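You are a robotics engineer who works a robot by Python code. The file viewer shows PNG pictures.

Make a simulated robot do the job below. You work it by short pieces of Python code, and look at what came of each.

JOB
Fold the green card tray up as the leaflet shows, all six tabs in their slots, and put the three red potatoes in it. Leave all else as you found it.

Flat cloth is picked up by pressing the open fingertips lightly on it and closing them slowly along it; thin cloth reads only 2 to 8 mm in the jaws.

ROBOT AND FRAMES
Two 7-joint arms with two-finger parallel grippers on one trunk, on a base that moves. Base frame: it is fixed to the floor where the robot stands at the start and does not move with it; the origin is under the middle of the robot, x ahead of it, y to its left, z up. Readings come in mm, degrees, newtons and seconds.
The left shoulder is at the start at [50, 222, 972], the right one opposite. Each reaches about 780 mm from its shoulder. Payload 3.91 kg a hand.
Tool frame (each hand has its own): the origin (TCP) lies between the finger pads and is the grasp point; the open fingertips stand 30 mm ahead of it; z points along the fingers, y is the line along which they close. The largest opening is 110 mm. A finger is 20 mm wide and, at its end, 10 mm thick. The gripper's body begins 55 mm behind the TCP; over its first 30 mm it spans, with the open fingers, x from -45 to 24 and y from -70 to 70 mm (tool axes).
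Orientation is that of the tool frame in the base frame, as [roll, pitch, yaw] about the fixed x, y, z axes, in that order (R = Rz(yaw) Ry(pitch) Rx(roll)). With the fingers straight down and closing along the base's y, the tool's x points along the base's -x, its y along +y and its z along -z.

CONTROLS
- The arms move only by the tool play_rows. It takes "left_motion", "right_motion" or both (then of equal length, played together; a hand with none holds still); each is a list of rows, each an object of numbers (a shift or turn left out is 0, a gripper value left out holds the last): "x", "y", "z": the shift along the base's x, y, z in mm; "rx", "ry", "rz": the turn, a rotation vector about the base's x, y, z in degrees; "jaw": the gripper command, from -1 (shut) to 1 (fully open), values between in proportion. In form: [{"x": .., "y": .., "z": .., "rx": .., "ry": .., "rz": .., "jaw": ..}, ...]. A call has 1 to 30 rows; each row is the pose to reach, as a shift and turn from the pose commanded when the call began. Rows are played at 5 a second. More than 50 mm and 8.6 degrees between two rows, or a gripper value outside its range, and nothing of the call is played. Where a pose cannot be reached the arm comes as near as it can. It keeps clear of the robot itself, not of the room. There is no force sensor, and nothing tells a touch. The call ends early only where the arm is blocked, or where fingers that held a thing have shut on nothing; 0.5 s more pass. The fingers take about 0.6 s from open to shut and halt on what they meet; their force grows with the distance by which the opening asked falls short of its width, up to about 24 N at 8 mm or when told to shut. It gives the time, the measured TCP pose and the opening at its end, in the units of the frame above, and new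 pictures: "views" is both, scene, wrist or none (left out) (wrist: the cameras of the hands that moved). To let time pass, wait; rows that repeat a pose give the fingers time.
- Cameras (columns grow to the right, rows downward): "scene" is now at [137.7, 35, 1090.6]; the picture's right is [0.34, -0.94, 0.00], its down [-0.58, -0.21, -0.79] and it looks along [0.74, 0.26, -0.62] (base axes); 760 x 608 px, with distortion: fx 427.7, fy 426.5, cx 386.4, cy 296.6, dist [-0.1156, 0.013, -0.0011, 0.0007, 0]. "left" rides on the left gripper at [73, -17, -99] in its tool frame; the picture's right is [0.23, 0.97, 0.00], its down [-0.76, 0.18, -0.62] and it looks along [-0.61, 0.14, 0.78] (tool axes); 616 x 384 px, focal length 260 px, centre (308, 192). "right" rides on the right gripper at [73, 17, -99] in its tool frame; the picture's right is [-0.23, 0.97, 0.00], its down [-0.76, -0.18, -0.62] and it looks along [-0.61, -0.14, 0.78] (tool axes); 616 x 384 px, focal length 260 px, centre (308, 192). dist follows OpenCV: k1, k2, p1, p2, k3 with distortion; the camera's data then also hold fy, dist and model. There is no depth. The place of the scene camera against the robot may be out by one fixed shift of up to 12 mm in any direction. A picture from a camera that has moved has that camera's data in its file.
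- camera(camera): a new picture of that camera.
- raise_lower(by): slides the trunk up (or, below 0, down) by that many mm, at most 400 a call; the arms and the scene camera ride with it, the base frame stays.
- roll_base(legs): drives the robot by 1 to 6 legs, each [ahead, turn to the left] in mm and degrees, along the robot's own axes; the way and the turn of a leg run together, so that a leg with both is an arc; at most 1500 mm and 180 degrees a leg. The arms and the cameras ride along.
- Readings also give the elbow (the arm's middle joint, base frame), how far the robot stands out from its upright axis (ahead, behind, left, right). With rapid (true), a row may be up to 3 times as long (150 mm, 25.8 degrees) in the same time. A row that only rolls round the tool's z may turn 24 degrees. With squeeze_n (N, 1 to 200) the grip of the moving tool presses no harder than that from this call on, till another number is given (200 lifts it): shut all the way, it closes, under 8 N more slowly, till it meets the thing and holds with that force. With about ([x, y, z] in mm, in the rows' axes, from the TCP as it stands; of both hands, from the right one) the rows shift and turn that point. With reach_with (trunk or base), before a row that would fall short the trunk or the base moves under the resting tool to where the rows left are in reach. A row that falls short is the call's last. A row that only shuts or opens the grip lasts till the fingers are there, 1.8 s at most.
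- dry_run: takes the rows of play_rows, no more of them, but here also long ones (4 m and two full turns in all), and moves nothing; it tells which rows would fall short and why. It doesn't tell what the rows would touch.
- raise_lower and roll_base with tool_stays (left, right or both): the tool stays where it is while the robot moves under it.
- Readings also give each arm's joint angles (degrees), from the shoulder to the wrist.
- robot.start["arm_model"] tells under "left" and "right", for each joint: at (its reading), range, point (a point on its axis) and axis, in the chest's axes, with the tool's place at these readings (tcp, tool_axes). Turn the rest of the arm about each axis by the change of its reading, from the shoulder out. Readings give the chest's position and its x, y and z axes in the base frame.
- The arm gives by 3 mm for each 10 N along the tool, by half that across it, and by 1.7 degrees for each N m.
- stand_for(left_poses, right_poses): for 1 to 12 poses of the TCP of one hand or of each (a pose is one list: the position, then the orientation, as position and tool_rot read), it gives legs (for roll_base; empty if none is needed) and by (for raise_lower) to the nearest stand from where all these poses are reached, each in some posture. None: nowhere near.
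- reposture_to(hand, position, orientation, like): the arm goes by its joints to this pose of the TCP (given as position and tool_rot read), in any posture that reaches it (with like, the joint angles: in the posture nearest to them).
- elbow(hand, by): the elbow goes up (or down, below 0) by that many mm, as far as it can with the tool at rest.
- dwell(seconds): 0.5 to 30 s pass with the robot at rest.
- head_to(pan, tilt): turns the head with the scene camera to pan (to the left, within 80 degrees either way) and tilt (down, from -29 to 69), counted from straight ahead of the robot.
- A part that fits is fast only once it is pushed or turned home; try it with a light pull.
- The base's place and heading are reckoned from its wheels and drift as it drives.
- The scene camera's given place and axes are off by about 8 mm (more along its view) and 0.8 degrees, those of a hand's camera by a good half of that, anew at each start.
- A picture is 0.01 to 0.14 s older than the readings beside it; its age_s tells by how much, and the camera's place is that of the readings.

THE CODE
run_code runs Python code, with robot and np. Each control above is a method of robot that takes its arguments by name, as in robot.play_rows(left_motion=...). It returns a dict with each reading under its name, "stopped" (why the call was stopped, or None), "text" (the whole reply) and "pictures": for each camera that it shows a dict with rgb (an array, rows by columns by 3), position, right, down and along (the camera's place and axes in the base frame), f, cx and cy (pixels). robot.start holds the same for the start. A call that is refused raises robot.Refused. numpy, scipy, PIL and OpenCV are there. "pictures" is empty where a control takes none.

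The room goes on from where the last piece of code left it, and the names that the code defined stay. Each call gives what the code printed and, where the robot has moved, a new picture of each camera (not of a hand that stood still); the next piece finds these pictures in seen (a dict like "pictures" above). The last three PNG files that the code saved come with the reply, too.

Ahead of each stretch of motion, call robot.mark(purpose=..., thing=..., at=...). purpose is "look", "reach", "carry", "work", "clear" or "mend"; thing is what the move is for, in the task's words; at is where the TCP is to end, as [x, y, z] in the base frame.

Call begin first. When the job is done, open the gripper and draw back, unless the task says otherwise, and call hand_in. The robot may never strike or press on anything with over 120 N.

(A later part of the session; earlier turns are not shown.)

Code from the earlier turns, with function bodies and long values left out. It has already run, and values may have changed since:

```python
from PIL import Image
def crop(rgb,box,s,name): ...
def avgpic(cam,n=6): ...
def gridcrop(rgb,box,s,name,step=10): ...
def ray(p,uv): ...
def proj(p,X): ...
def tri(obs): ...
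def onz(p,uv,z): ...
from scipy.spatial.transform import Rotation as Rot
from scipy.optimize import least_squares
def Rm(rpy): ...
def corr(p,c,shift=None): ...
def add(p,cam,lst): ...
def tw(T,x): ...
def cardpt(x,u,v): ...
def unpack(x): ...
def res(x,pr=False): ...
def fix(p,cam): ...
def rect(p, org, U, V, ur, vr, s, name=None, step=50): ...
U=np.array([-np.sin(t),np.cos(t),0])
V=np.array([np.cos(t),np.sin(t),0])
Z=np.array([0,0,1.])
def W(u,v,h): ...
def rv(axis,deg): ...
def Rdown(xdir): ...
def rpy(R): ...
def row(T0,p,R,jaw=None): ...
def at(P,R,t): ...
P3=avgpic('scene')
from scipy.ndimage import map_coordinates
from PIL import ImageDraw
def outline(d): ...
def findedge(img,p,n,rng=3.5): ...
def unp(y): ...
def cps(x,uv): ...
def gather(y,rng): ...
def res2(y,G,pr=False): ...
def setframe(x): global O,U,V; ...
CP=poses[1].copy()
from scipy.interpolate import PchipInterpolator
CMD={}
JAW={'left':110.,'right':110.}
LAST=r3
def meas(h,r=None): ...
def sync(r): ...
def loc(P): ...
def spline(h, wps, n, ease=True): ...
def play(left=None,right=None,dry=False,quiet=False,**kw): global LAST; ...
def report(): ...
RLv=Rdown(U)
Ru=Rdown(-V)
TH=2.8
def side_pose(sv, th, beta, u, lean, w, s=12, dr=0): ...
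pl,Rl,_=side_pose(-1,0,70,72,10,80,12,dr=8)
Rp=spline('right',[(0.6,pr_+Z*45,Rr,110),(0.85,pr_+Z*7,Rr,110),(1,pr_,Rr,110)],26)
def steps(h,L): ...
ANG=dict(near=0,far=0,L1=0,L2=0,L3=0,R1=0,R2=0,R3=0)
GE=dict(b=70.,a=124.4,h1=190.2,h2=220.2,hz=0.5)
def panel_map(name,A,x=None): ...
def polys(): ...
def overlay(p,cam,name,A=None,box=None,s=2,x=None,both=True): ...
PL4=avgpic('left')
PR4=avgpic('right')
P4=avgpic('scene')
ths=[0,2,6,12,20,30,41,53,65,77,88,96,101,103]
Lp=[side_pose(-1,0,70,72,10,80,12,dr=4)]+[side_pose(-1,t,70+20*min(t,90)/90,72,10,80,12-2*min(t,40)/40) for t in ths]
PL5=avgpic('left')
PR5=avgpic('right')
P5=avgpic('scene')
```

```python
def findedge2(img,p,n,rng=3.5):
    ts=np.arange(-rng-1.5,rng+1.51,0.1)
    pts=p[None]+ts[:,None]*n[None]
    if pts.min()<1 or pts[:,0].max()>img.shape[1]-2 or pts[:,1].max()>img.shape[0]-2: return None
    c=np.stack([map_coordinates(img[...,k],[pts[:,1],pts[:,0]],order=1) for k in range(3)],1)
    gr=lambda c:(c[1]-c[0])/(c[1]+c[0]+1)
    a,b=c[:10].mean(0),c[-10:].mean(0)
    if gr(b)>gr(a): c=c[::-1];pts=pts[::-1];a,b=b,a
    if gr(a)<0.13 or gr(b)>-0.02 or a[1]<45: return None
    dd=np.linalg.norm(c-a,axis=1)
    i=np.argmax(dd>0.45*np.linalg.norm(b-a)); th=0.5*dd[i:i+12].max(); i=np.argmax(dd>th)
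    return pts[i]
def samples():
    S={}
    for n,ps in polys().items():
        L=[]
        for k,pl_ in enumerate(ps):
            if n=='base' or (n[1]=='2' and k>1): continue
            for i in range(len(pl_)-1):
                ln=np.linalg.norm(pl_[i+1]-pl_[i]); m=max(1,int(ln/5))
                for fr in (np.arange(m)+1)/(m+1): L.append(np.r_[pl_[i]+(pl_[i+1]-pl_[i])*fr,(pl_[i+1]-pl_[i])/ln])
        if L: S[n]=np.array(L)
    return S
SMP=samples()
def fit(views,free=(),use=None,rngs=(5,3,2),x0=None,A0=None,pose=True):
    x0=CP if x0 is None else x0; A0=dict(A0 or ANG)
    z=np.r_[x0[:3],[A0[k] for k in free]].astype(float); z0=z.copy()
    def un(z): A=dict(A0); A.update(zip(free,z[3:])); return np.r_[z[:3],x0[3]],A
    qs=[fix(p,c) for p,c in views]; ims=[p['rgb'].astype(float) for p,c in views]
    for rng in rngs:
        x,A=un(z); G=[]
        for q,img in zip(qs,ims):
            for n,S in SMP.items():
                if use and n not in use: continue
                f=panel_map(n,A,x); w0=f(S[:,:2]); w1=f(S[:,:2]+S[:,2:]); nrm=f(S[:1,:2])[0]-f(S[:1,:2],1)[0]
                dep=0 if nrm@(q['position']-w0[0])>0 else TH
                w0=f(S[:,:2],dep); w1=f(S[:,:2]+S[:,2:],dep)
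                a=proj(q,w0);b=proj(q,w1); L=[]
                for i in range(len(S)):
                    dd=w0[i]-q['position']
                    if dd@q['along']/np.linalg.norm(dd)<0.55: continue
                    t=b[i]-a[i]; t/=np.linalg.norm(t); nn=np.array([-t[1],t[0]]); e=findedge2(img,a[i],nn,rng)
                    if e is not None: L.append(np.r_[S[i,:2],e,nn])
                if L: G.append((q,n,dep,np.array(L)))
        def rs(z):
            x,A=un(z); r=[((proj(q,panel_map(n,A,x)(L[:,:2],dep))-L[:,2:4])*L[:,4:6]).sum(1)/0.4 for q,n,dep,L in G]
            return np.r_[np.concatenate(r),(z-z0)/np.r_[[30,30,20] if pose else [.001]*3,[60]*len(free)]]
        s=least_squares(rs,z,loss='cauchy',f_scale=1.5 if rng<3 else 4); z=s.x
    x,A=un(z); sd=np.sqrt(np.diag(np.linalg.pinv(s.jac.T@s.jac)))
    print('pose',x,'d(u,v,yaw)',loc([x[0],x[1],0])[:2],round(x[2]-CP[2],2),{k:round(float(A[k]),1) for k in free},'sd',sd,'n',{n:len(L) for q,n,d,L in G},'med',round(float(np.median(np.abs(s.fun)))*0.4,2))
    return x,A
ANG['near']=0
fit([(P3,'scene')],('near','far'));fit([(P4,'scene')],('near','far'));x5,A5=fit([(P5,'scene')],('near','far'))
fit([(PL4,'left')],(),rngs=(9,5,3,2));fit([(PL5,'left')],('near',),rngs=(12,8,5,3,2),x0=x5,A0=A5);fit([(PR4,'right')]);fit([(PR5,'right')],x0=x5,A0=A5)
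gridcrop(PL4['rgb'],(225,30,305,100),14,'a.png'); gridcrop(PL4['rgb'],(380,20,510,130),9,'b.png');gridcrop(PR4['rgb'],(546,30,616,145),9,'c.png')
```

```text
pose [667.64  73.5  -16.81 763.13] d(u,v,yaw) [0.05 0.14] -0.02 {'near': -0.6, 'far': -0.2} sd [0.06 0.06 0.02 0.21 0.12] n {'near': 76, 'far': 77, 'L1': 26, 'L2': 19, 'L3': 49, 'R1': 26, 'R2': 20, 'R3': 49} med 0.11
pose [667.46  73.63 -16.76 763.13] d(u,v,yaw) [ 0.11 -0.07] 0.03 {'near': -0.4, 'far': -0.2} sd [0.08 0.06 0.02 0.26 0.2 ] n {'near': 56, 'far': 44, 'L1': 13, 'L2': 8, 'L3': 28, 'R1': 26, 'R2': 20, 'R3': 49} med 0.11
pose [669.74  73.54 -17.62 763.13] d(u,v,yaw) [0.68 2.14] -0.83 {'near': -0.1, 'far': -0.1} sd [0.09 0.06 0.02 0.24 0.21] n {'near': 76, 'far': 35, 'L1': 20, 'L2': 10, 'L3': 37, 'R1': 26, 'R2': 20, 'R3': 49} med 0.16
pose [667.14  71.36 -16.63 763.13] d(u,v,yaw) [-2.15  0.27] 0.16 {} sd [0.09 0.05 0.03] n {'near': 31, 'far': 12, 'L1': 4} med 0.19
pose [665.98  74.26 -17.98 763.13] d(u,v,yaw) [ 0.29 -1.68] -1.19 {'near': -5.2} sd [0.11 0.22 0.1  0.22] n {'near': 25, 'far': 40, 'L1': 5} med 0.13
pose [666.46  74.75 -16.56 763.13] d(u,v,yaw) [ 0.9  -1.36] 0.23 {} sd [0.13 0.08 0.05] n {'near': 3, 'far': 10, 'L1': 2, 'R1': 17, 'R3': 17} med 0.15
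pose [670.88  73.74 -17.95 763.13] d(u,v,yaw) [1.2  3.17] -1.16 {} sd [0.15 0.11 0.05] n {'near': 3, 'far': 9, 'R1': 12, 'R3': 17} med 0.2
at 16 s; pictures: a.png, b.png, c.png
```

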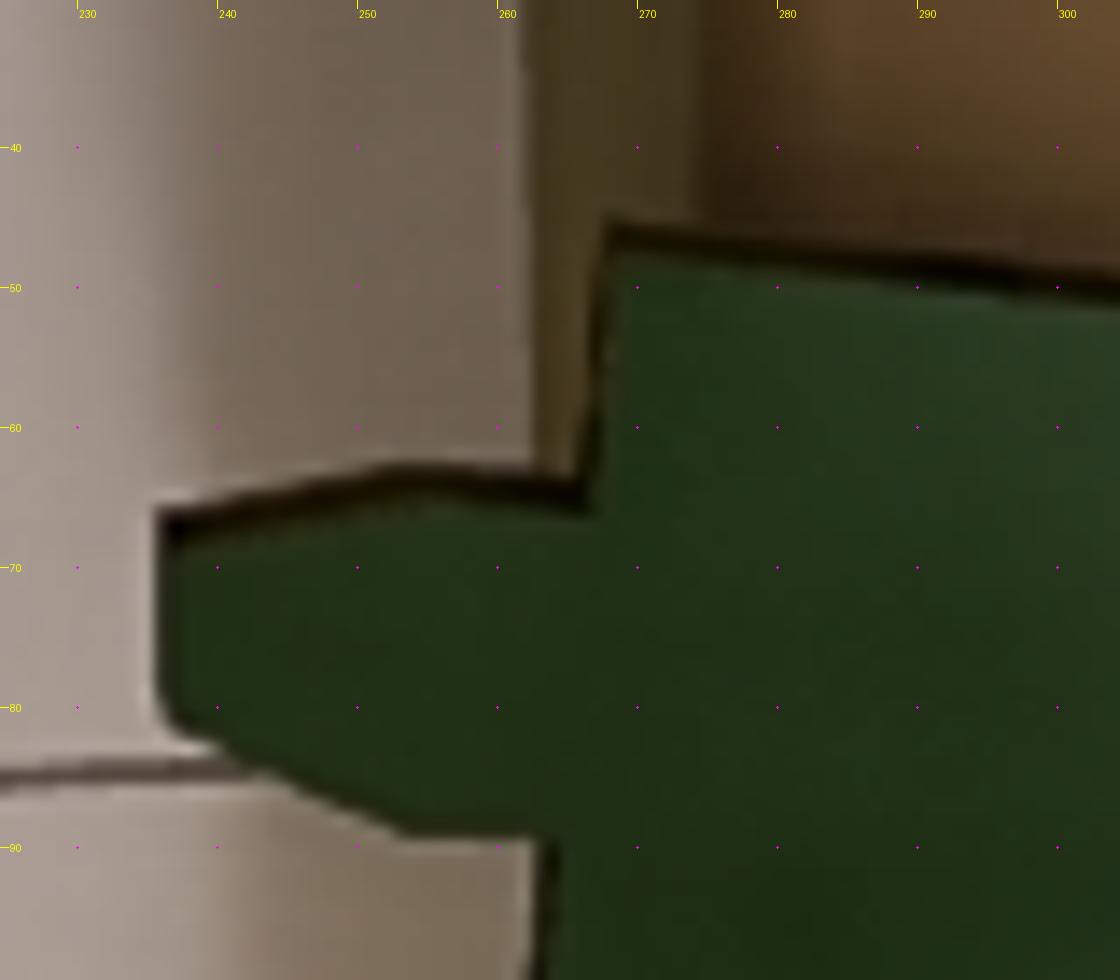

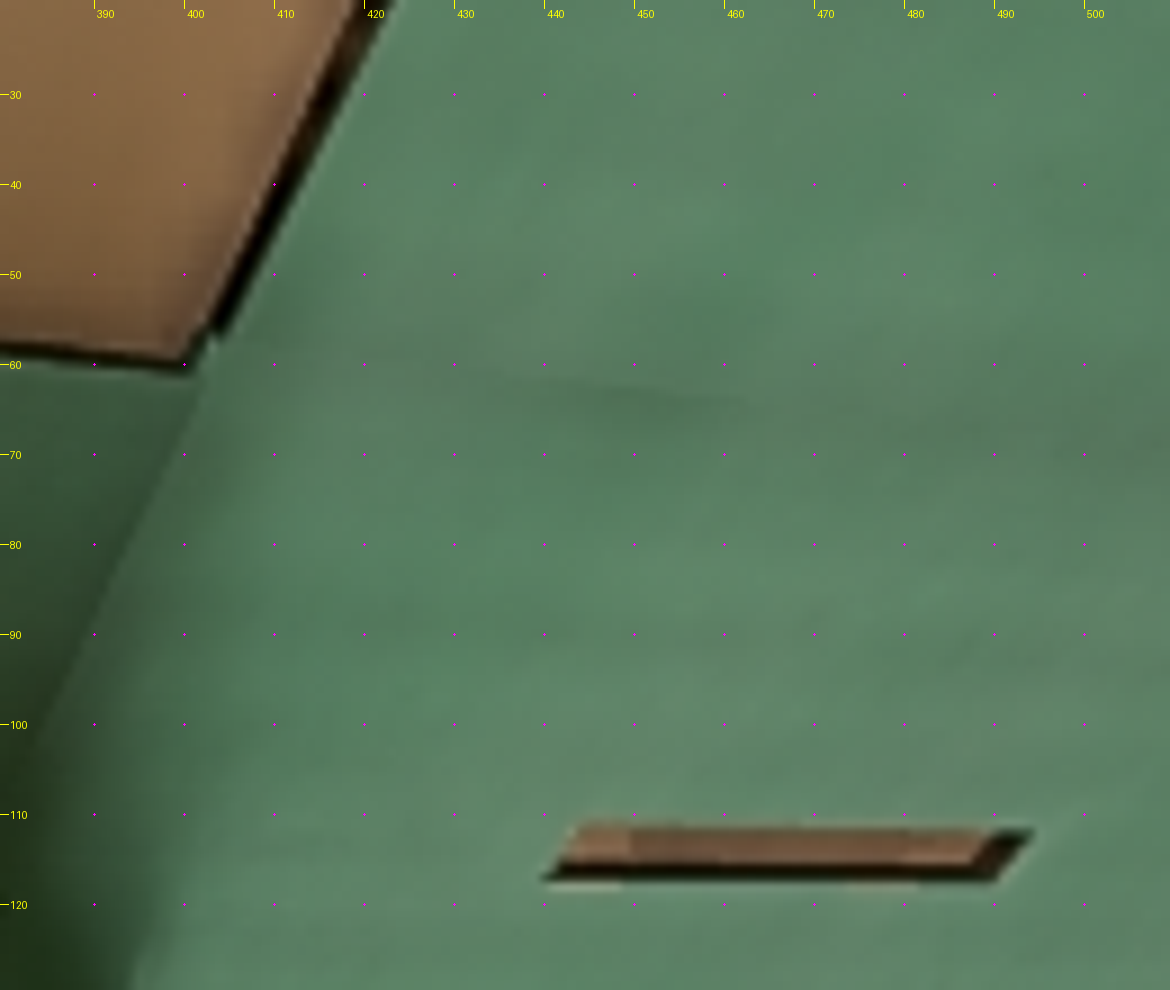

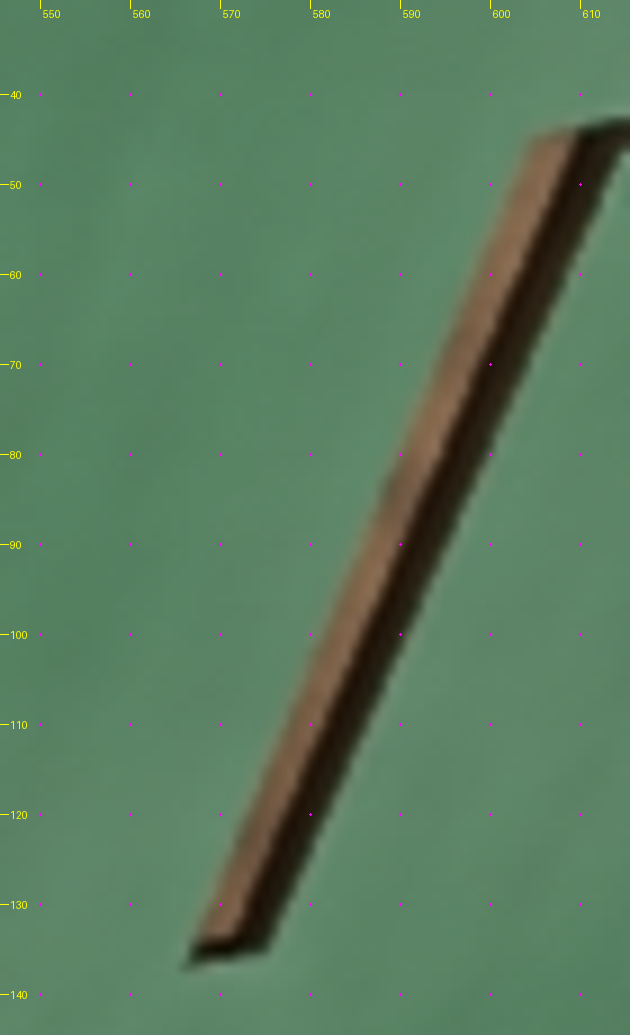

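```python
TH=2.5
def setcard(x):
    global CP,RLv,Ru
    CP=np.array(x,float); setframe(CP); RLv=Rdown(U); Ru=Rdown(-V)
pc=CMD['right'][0]; c=pc+rv(Z,6.8)@(np.array([x5[0],x5[1],pc[2]])-pc)
setcard([c[0],c[1],x5[2]+6.8,x5[3]])
pl,Rl,_=side_pose(-1,0,42,72,10,80,18,dr=10)
Lp=spline('left',[(0.55,pl+Z*32-V*18,Rl,80),(0.8,pl+Z*4-V*10,Rl,80),(1,pl,Rl,80)],18)
Rr=rv(Z,6.8)@CMD['right'][1]
Rp=spline('right',[(0.45,pc,Rr,110),(1,pc-Z*5,Rr,110)],18)
play(Lp,Rp,dry=True); print(steps('left',Lp))
for a in Lp: print(loc(tw(a,(0,-40,30))),loc(tw(a,(0,40,30))))
```

```text
left hand would fall short: row 8, 9, 10, 11 (row 8: joint 4 at its end (1 is at the shoulder); short by 10.0 mm and 3.0 degrees; another posture of the arm reaches the last pose; with reach_with the robot looks for a place from which the rows are in reach)
(np.float64(20.435734927869202), np.float64(7.240023786112284))
[ 76.63 -50.84  50.12] [68.53 28.72 52.03]
[ 76.18 -59.31  47.12] [68.7  20.02 54.21]
[ 75.54 -71.49  42.91] [69.    6.89 57.55]
[ 74.79 -85.82  38.13] [69.41 -9.58 61.75]
[  74.03 -100.92   33.39] [ 69.93 -28.16  66.39]
[  73.33 -115.57   29.1 ] [ 70.5  -47.44  70.93]
[  72.75 -128.69   25.45] [ 71.07 -65.72  74.77]
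[  72.33 -139.22   22.39] [ 71.56 -81.08  77.34]
[  72.08 -146.13   19.72] [ 71.89 -91.45  78.12]
[  72.   -148.32   17.18] [ 72.   -94.79  76.63]
[  72.   -147.57   12.07] [ 72.   -94.04  71.52]
[  72.   -145.87    4.33] [ 72.   -92.33  63.79]
[  72.   -143.62   -3.62] [ 72.   -90.09  55.83]
[  72.   -141.23   -9.39] [ 72.   -87.7   50.06]
[  72.   -138.67  -11.61] [ 72.   -85.14  47.85]
[  72.   -135.07  -13.12] [ 72.   -81.54  46.33]
[  72.   -131.77  -14.16] [ 72.   -78.24  45.29]
[  72.   -130.32  -14.54] [ 72.   -76.79  44.91]
at 16 s; pictures: scene
```

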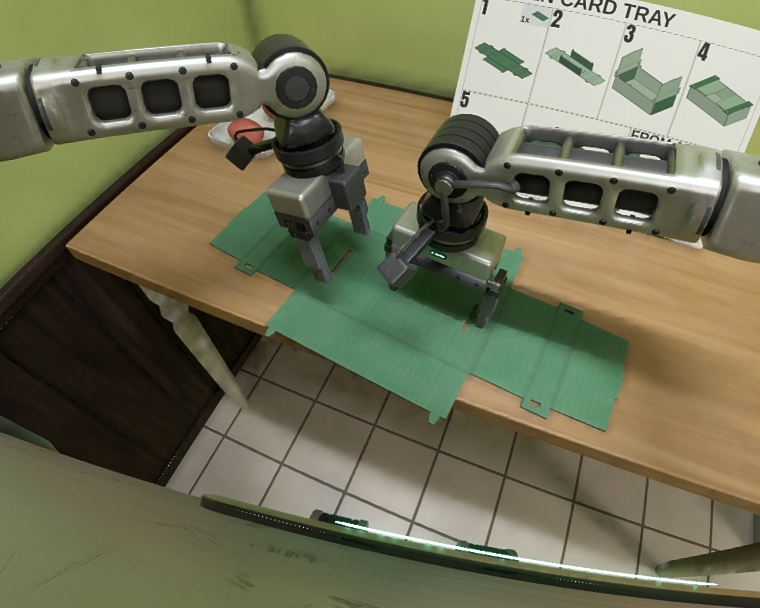

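```python
def tspline(h,wps,n,tip=lambda w:(0,0,30),ease=True,start=None):
    # wps: (frac, tip position, R, jaw)
    p0,R0,j0=start or (*CMD[h],JAW[h]); ts=[0]+[w[0] for w in wps]
    vals=[np.r_[loc(p0+R0@np.array(tip(j0))),0,0,0,j0]]+[np.r_[loc(w[1]),Rot.from_matrix(w[2]@R0.T).as_rotvec(),w[3]] for w in wps]
    if ease: ts=[-1]+ts+[2]; vals=[vals[0]]+vals+[vals[-1]]
    f=PchipInterpolator(ts,np.array(vals)); out=[]
    for i in range(1,n+1):
        v=f(i/n); R=Rot.from_rotvec(v[3:6]).as_matrix()@R0; out.append((W(*v[:3])-R@np.array(tip(v[6])),R,v[6]))
    return out
def ok(left=None,right=None):
    a={h+'_motion':[row(CMD[h],p,R,j) for p,R,j in L] for h,L in (('left',left),('right',right)) if L is not None}
    t=robot.dry_run(**a)['text']
    if t.strip()!='every row is in reach': print(t); return False
    return True
nt=lambda w:(0,-w/2,30)
pl,Rl,_=side_pose(-1,0,45,72,10,70,18,dr=7)
Lp=tspline('left',[(0.5,W(72,-141,8),side_pose(-1,0,62,72,10,70)[1],70),(0.75,W(72,-139,-12),side_pose(-1,0,52,72,10,70)[1],70),(1,tw((pl,Rl),nt(70)),Rl,70)],18,nt)
if ok(Lp,Rp):
    robot.mark(purpose="mend",thing="green card tray: square it to the table edge, finger under the near long side again",at=[float(v) for v in pl])
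    r=play(Lp,Rp)
    P6=avgpic('scene',3); x6,A6=fit([(P6,'scene')],('near',),rngs=(9,5,3,2))
```

```text
left tcp(u,v,h) [  76.13 -125.98   31.07] err [-1.08 -1.87  0.65] rot [ 0.13  0.07 -0.29] w 69.8 q [48.9, 68.2, -102.0, 138.2, -7.8, -52.5, -0.7] elb [377.3, 492.1, 1034.0]
right tcp(u,v,h) [-50.46  -0.49  30.67] err [0.25 0.92 9.67] rot [-0.1   0.1  -0.81] w 109.6 q [74.6, 8.1, -96.7, 82.0, -104.1, 79.4, -93.1] elb [566.7, -242.4, 1041.7]
t 19.7 chest [230.4, 0.4, 1121.3]
pose [668.86  73.73 -16.69 763.13] d(u,v,yaw) [-0.49  5.09] -5.87 {'near': -0.7} sd [0.06 0.06 0.02 0.24] n {'near': 51, 'far': 44, 'L1': 26, 'L2': 19, 'L3': 49, 'R1': 26, 'R2': 20, 'R3': 49} med 0.11
at 20 s; pictures: scene, right, left
```

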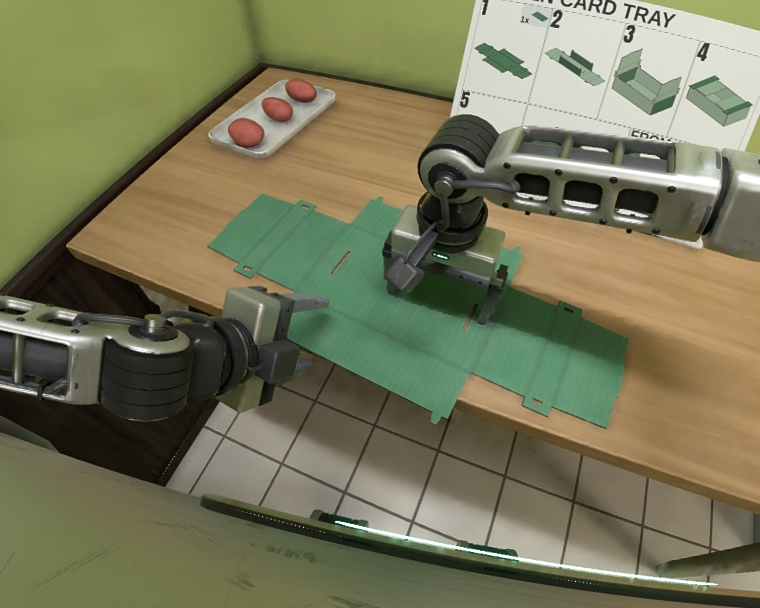

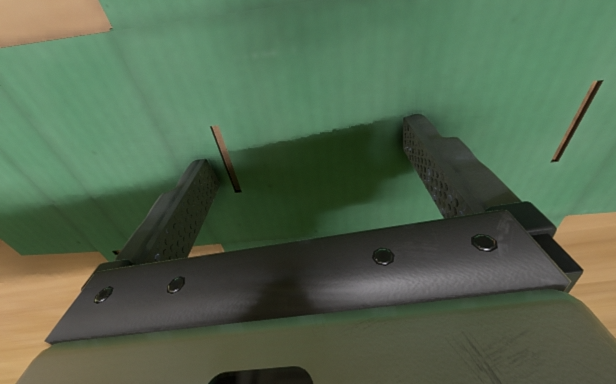

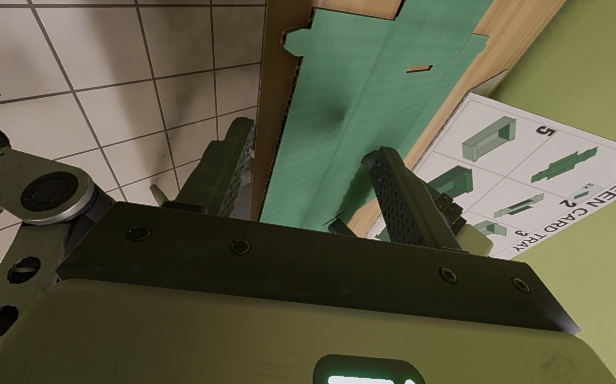

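```python
Vt=V.copy(); Ut=U.copy()
setcard(x6)
print(loc(tw(meas('left'),nt(70))))
pc,Rr=CMD['right']
Rp=spline('right',[(1,pc-Vt*14,rv(Z,-1)@Rr,110)],6)
robot.mark(purpose="mend",thing="green card tray: draw it out over the table edge",at=[float(v) for v in Rp[-1][0]])
r=play(right=Rp)
P7=avgpic('scene',3); x7,A7=fit([(P7,'scene')],('near',),rngs=(12,9,5,3,2))
```

```text
[  57.3  -141.66  -14.57]
left tcp(u,v,h) [  62.84 -137.81   30.77] err [-1.25 -1.34  0.35] rot [ 0.14  0.06 -0.19] w 69.8 q [48.9, 68.2, -102.0, 138.2, -7.8, -52.5, -0.8] elb [377.3, 492.1, 1034.0]
right tcp(u,v,h) [-50.3   -8.89  29.77] err [1.74 6.36 8.77] rot [-0.89  0.19  0.09] w 110.0 q [74.6, 8.3, -97.1, 84.5, -105.2, 79.6, -90.4] elb [568.9, -241.8, 1039.0]
t 21.1 chest [230.3, 1.6, 1121.4]
pose [661.59  75.71 -16.96 763.13] d(u,v,yaw) [-0.19 -7.53] -0.27 {'near': -0.6} sd [0.06 0.06 0.02 0.26] n {'near': 49, 'far': 44, 'L1': 25, 'L2': 19, 'L3': 49, 'R1': 26, 'R2': 20, 'R3': 49} med 0.17
at 21 s; pictures: scene, right
```

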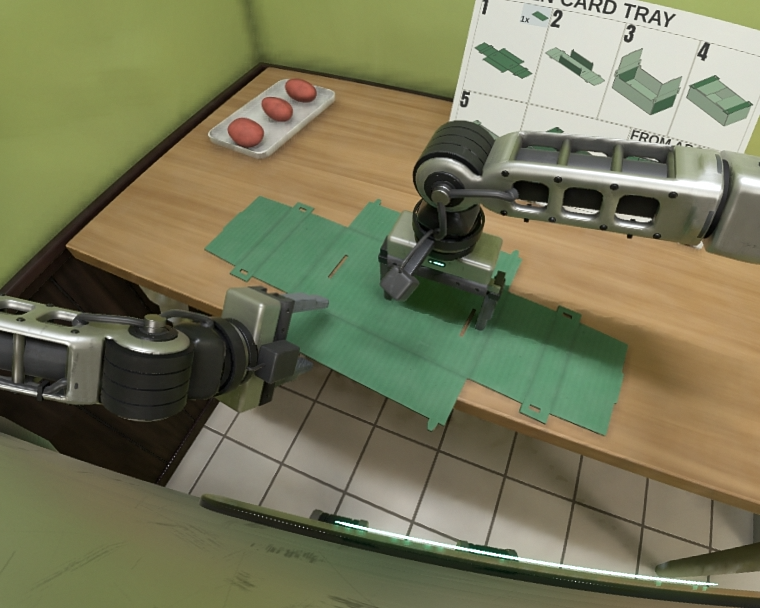

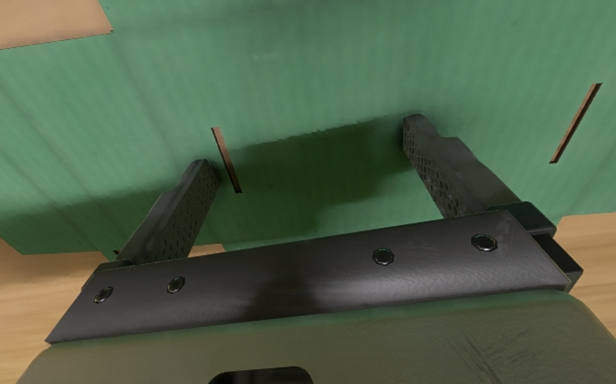

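```python
setcard(x7)
Lp=tspline('left',[(1,tw(side_pose(-1,0,45,70,10,70,17),nt(70)),side_pose(-1,0,45,70,10,70,17)[1],70)],4,nt)
Lp+=[side_pose(-1,t,45+t*0.15,70,10,70,17) for t in (3,8,15,22,28,30)]
if ok(Lp):
    robot.mark(purpose="work",thing="fold the near long side of the green card tray up",at=[float(v) for v in Lp[-1][0]])
    r=play(Lp)
    P8=avgpic('scene',3); PL8=avgpic('left',3); ANG['near']=27; x8,A8=fit([(P8,'scene')],('near',),rngs=(12,9,5,3,2))
    overlay(P8,'scene','a.png',A8,box=(190,180,640,450),s=3,x=x8)
```

```text
left tcp(u,v,h) [  74.69 -110.18   60.67] err [-0.52 -2.85 -1.12] rot [0.32 0.12 0.05] w 70.7 q [61.9, 72.0, -101.8, 138.2, 17.1, -45.2, -17.5] elb [376.2, 499.7, 1064.0]
right tcp(u,v,h) [-49.98  -1.37  29.67] err [1.91 6.11 8.67] rot [-0.7   0.07 -0.11] w 110.0 q [74.6, 8.3, -97.1, 84.5, -105.2, 79.5, -90.3] elb [568.9, -241.8, 1039.0]
t 23.5 chest [230.4, 1.8, 1121.5]
pose [661.37  75.93 -17.05 763.13] d(u,v,yaw) [ 0.15 -0.27] -0.08 {'near': 26.0} sd [0.07 0.06 0.02 0.13] n {'near': 51, 'far': 44, 'L1': 16, 'L2': 9, 'L3': 42, 'R1': 26, 'R2': 20, 'R3': 49} med 0.16
at 24 s; pictures: scene, left, a.png
```

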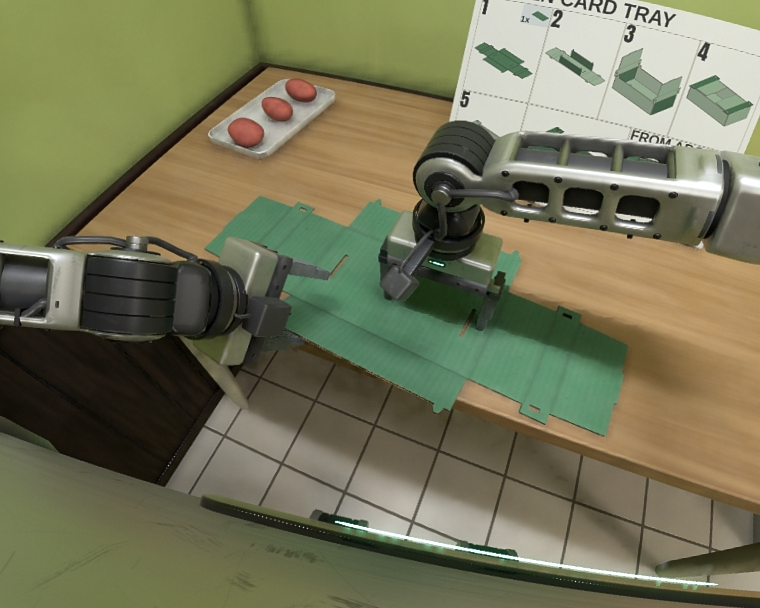

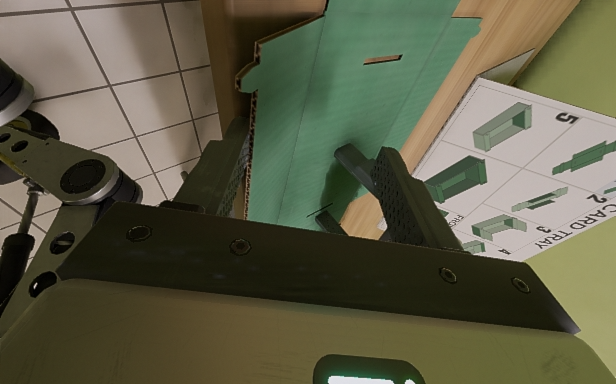

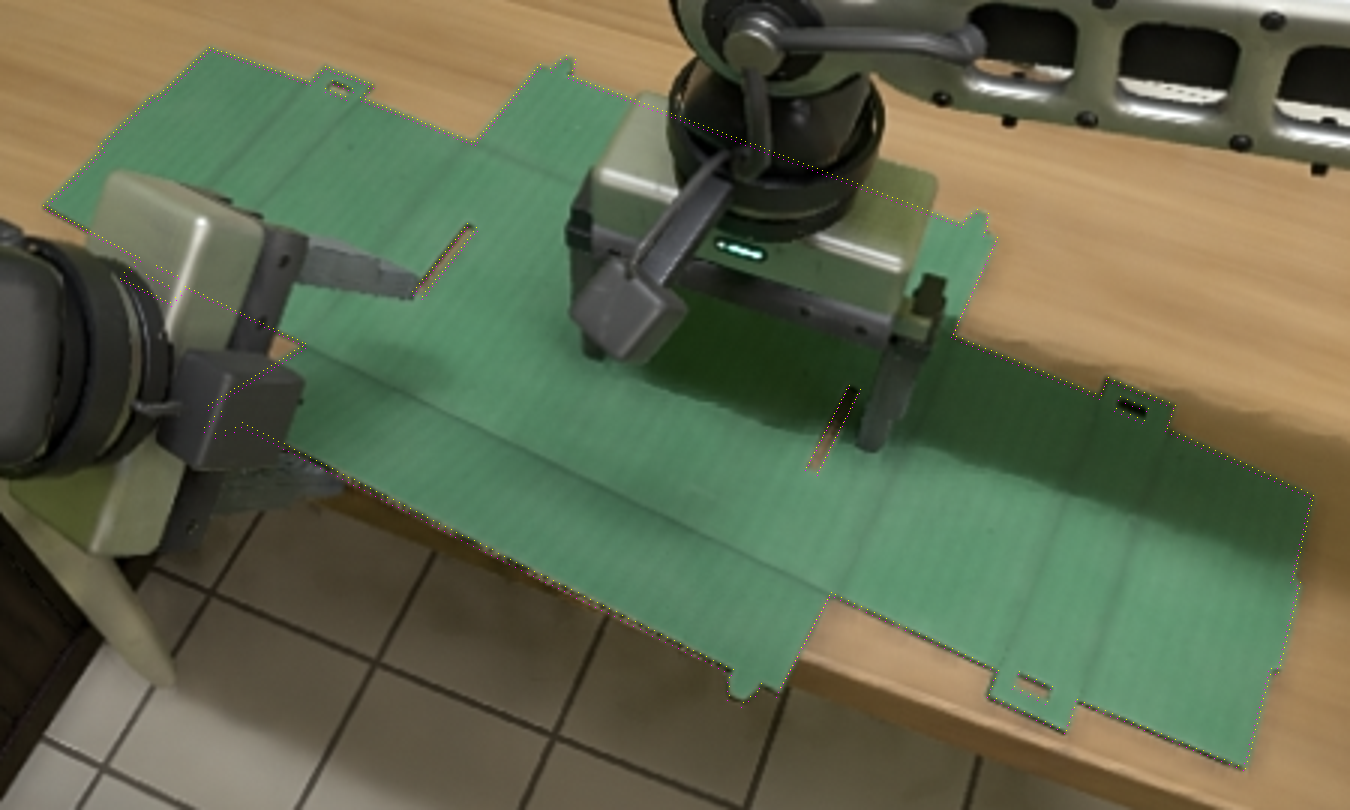

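```python
Lp=[side_pose(-1,t,49.5+(t-30)*38/78,72,10,70,17) for t in (34,42,53,65,77,89,99,105,108)]
print(steps('left',Lp))
if ok(Lp):
    robot.mark(purpose="work",thing="fold the near long side of the green card tray up",at=[float(v) for v in Lp[-1][0]])
    r=play(Lp)
    P9=avgpic('scene',3); PL9=avgpic('left',3); ANG['near']=103; x9,A9=fit([(P9,'scene')],(),use=('far','L1','L2','L3','R1','R2','R3'))
    overlay(P9,'scene','a.png',A9,box=(230,200,530,420),s=4.5,x=x9); overlay(PL9,'left','b.png',A9,x=x9)
```

```text
(np.float64(14.702623905406256), np.float64(5.8461538461538565))
left tcp(u,v,h) [ 76.3  -26.09  76.07] err [-0.91 -3.01  1.47] rot [ 0.73 -0.   -0.32] w 70.8 q [82.7, 45.3, -98.5, 103.2, 88.4, -70.0, -50.0] elb [502.2, 420.3, 1089.6]
right tcp(u,v,h) [-50.    -2.09  28.97] err [1.89 5.38 7.97] rot [-0.9   0.09 -0.51] w 110.0 q [74.6, 8.2, -97.1, 84.4, -105.3, 79.5, -89.9] elb [568.9, -241.8, 1039.0]
t 25.7 chest [229.9, 1.7, 1121.5]
pose [662.45  76.13 -17.93 763.13] d(u,v,yaw) [0.66 0.7 ] -0.97 {} sd [0.08 0.07 0.02] n {'far': 38, 'L1': 14, 'L2': 10, 'L3': 34, 'R1': 26, 'R2': 20, 'R3': 49} med 0.17
at 26 s; pictures: scene, left, a.png, b.png
```

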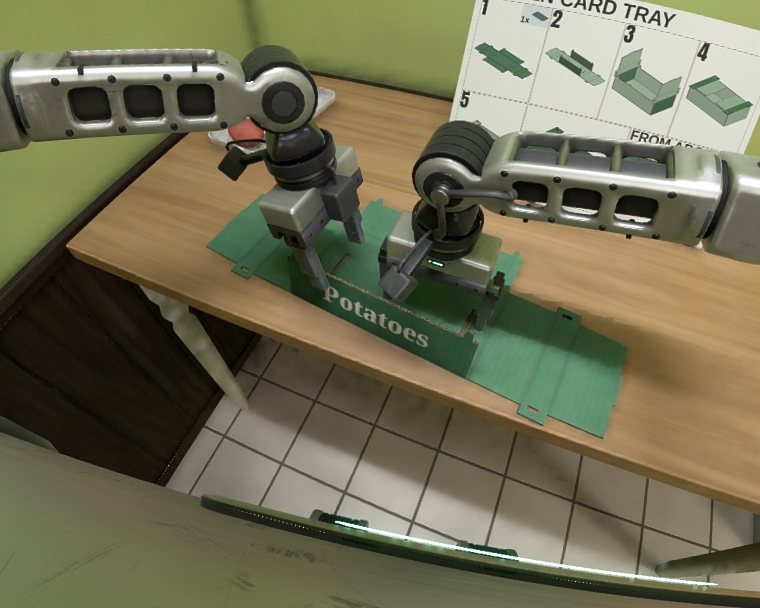

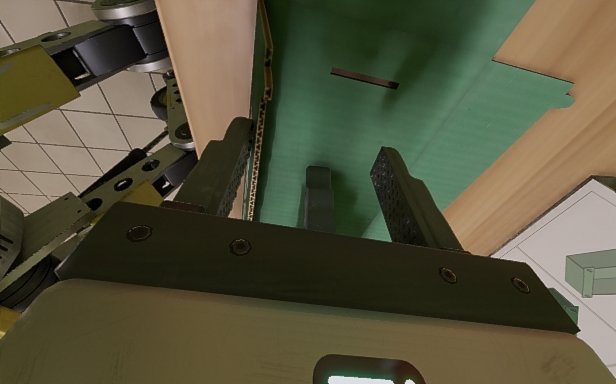

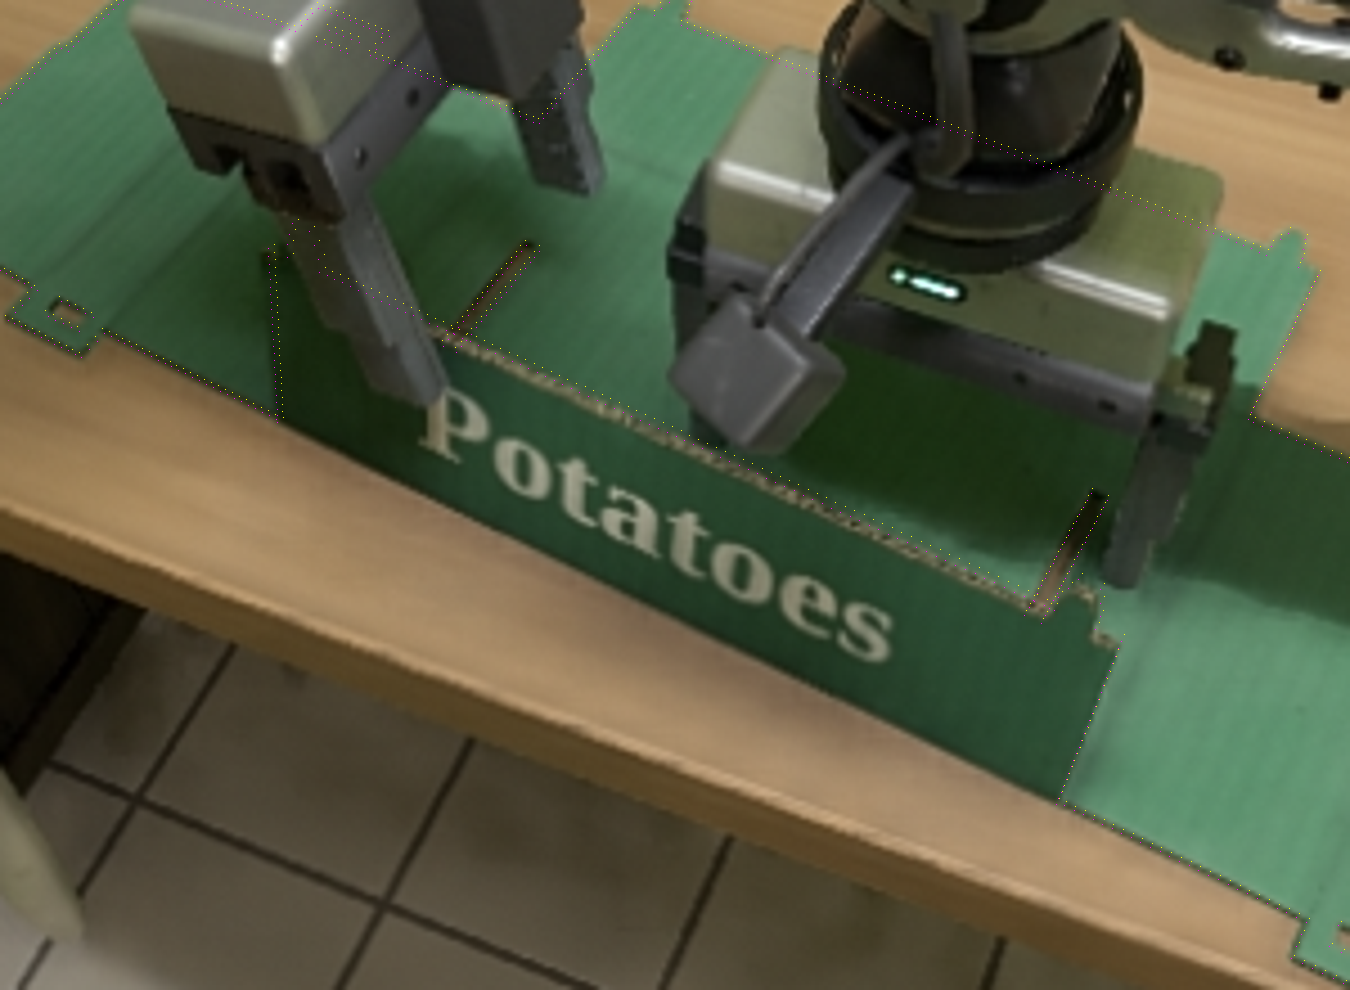

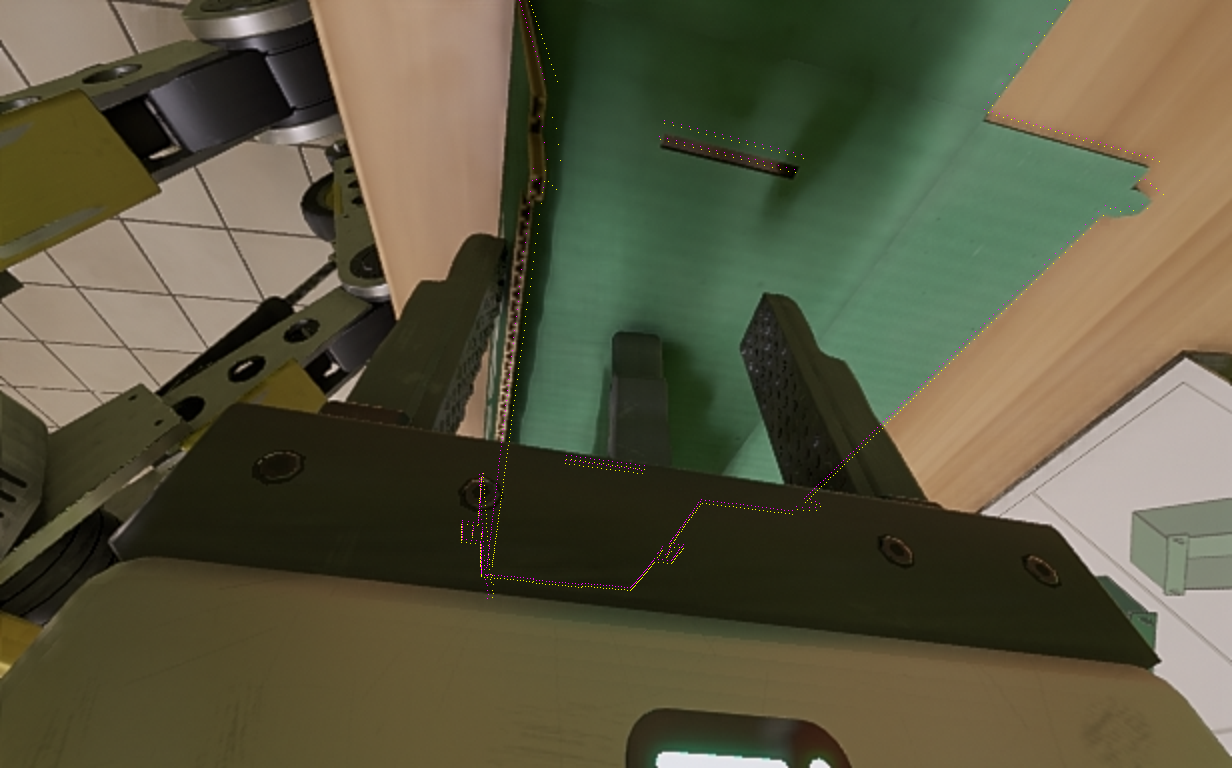

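```python
setcard(x9)
Lp=[side_pose(-1,t,87.5,72,10,70,17) for t in (103,92,78,66,60)]
robot.mark(purpose="work",thing="near long side: ease off to see its spring-back",at=[float(v) for v in Lp[-1][0]])
r=play(Lp)
P10=avgpic('scene',3); PL10=avgpic('left',3); ANG['near']=75; x10,A10=fit([(P10,'scene')],(),use=('far','L1','L2','L3','R1','R2','R3'))
overlay(P10,'scene','a.png',A10,box=(230,200,530,420),s=4.5,x=x10); overlay(PL10,'left','b.png',A10,x=x10)
def edge_score(p,cam,name,pts,key,angs,x=None,A=None):
    # the cut edge is tan, the faces are green: scan the angle
    q=fix(p,cam); im=p['rgb'].astype(float); f=(im[...,0]-im[...,1])/(im[...,0]+im[...,1]+10); A=dict(A or ANG); sc=[]
    for a in angs:
        A[key]=a; px=proj(q,panel_map(name,A,x)(pts,TH/2)); sc.append(map_coordinates(f,[px[:,1],px[:,0]],order=1).mean())
    return np.array(sc)
pts=np.stack([np.linspace(-100,40,100),np.full(100,-133.7)],1); angs=np.arange(50,115,0.5)
for p,x in((P9,x9),(P10,x10)):
    sc=edge_score(p,'scene','near',pts,'near',angs,x); print(angs[sc.argmax()],sc.max(),np.median(sc))
```

```text
left tcp(u,v,h) [ 76.18 -70.43  67.07] err [-1.03 -1.92 -0.28] rot [-0.16 -0.11  0.3 ] w 70.3 q [81.0, 51.8, -99.5, 113.0, 84.0, -68.1, -46.7] elb [475.0, 447.2, 1086.6]
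right tcp(u,v,h) [-50.69  -1.94  28.97] err [1.98 5.35 7.97] rot [-0.79  0.09 -0.31] w 110.0 q [74.6, 8.2, -97.1, 84.4, -105.2, 79.5, -89.9] elb [568.9, -241.8, 1039.0]
t 27.2 chest [230.2, 1.7, 1121.5]
pose [662.51  76.01 -17.94 763.13] d(u,v,yaw) [-0.1   0.09] -0.01 {} sd [0.08 0.07 0.02] n {'far': 44, 'L1': 5, 'L2': 10, 'L3': 29, 'R1': 26, 'R2': 20, 'R3': 49} med 0.17
59.0 0.09589669047187722 -0.171301883036323
56.0 0.12413798203703451 -0.2025890207905191
at 27 s; pictures: scene, left, a.png, b.png
```

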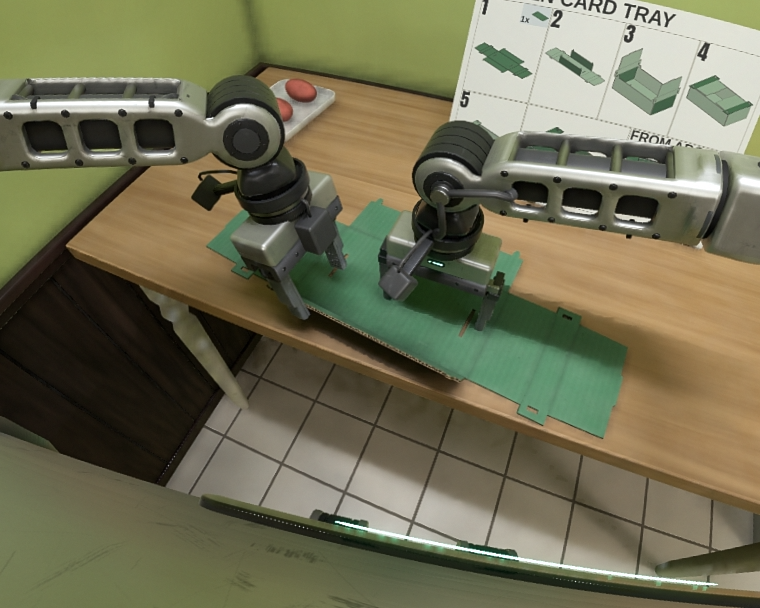

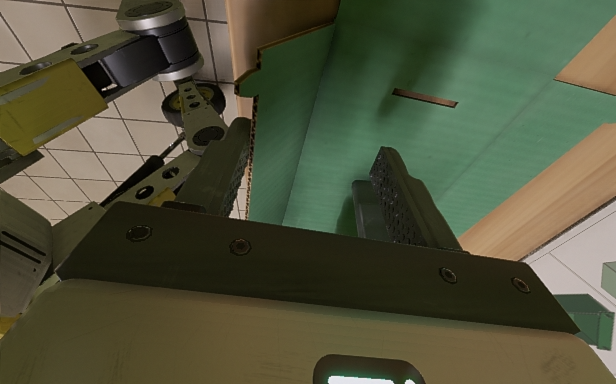

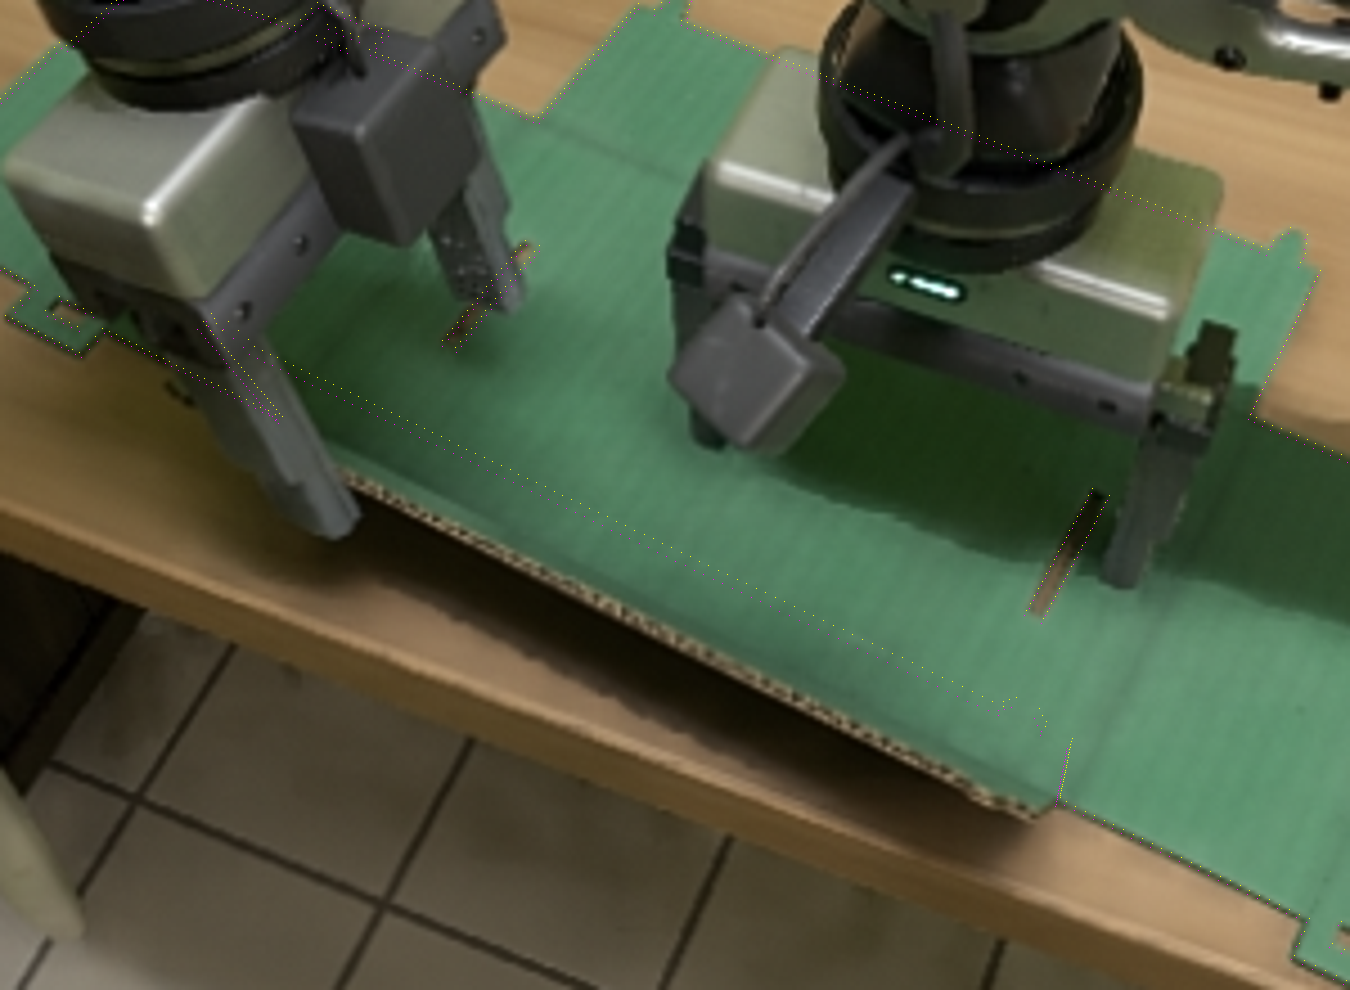

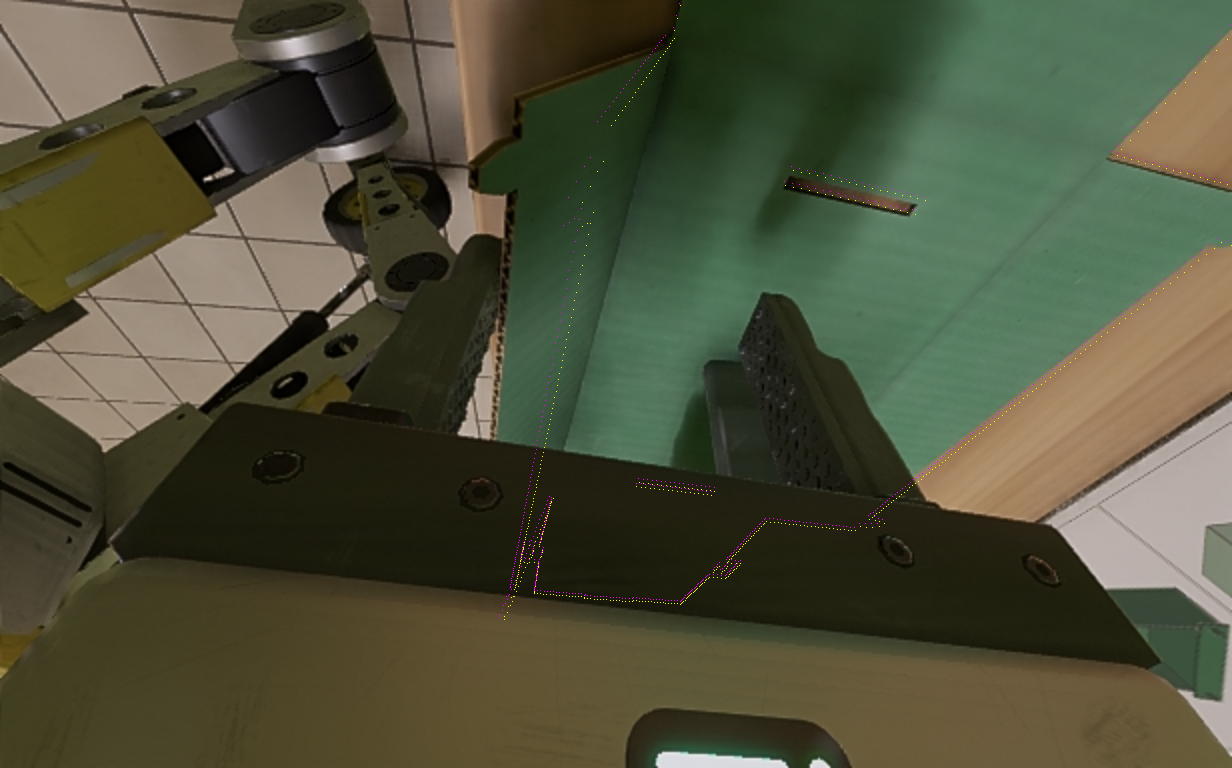

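```python
Lp=[side_pose(-1,t,b,72,10,70,17) for t,b in ((55,85),(46,80),(38,75),(35,73))]
robot.mark(purpose="work",thing="near long side: ease off to see its spring-back",at=[float(v) for v in Lp[-1][0]])
r=play(Lp)
P11=avgpic('scene',3); PL11=avgpic('left',3)
angs=np.arange(10,70,1.)
sc=edge_score(P11,'scene','near',pts,'near',angs,x10); print(dict(zip(angs.tolist(),sc.round(2).tolist())))
ANG['near']=45
overlay(P11,'scene','a.png',ANG,box=(230,200,530,420),s=4.5,x=x10); overlay(PL11,'left','b.png',ANG,x=x10)
```

```text
left tcp(u,v,h) [ 75.79 -94.69  56.77] err [-1.42 -1.6   0.27] rot [-0.23 -0.35 -0.07] w 69.7 q [75.9, 61.9, -101.3, 126.6, 62.5, -56.5, -38.4] elb [431.5, 475.9, 1079.7]
right tcp(u,v,h) [-50.75  -2.13  28.97] err [1.92 5.15 7.97] rot [-0.79  0.09 -0.31] w 110.0 q [74.6, 8.2, -97.1, 84.4, -105.2, 79.6, -89.9] elb [568.9, -241.8, 1039.0]
t 28.4 chest [230.3, 1.7, 1121.5]
{10.0: 0.06, 11.0: 0.06, 12.0: 0.06, 13.0: 0.07, 14.0: 0.07, 15.0: 0.07, 16.0: 0.07, 17.0: 0.08, 18.0: 0.08, 19.0: 0.08, 20.0: 0.08, 21.0: 0.09, 22.0: 0.09, 23.0: 0.09, 24.0: 0.09, 25.0: 0.1, 26.0: 0.1, 27.0: 0.1, 28.0: 0.1, 29.0: 0.11, 30.0: 0.11, 31.0: 0.11, 32.0: 0.1, 33.0: 0.1, 34.0: 0.1, 35.0: 0.1, 36.0: 0.1, 37.0: 0.1, 38.0: 0.09, 39.0: 0.09, 40.0: 0.09, 41.0: 0.08, 42.0: 0.08, 43.0: 0.08, 44.0: 0.09, 45.0: 0.13, 46.0: 0.1, 47.0: 0.06, 48.0: 0.03, 49.0: -0.03, 50.0: -0.11, 51.0: -0.17, 52.0: -0.19, 53.0: -0.19, 54.0: -0.19, 55.0: -0.19, 56.0: -0.19, 57.0: -0.19, 58.0: -0.19, 59.0: -0.19, 60.0: -0.19, 61.0: -0.19, 62.0: -0.19, 63.0: -0.2, 64.0: -0.19, 65.0: -0.19, 66.0: -0.19, 67.0: -0.2, 68.0: -0.2, 69.0: -0.2}
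at 28 s; pictures: scene, left, a.png, b.png
```

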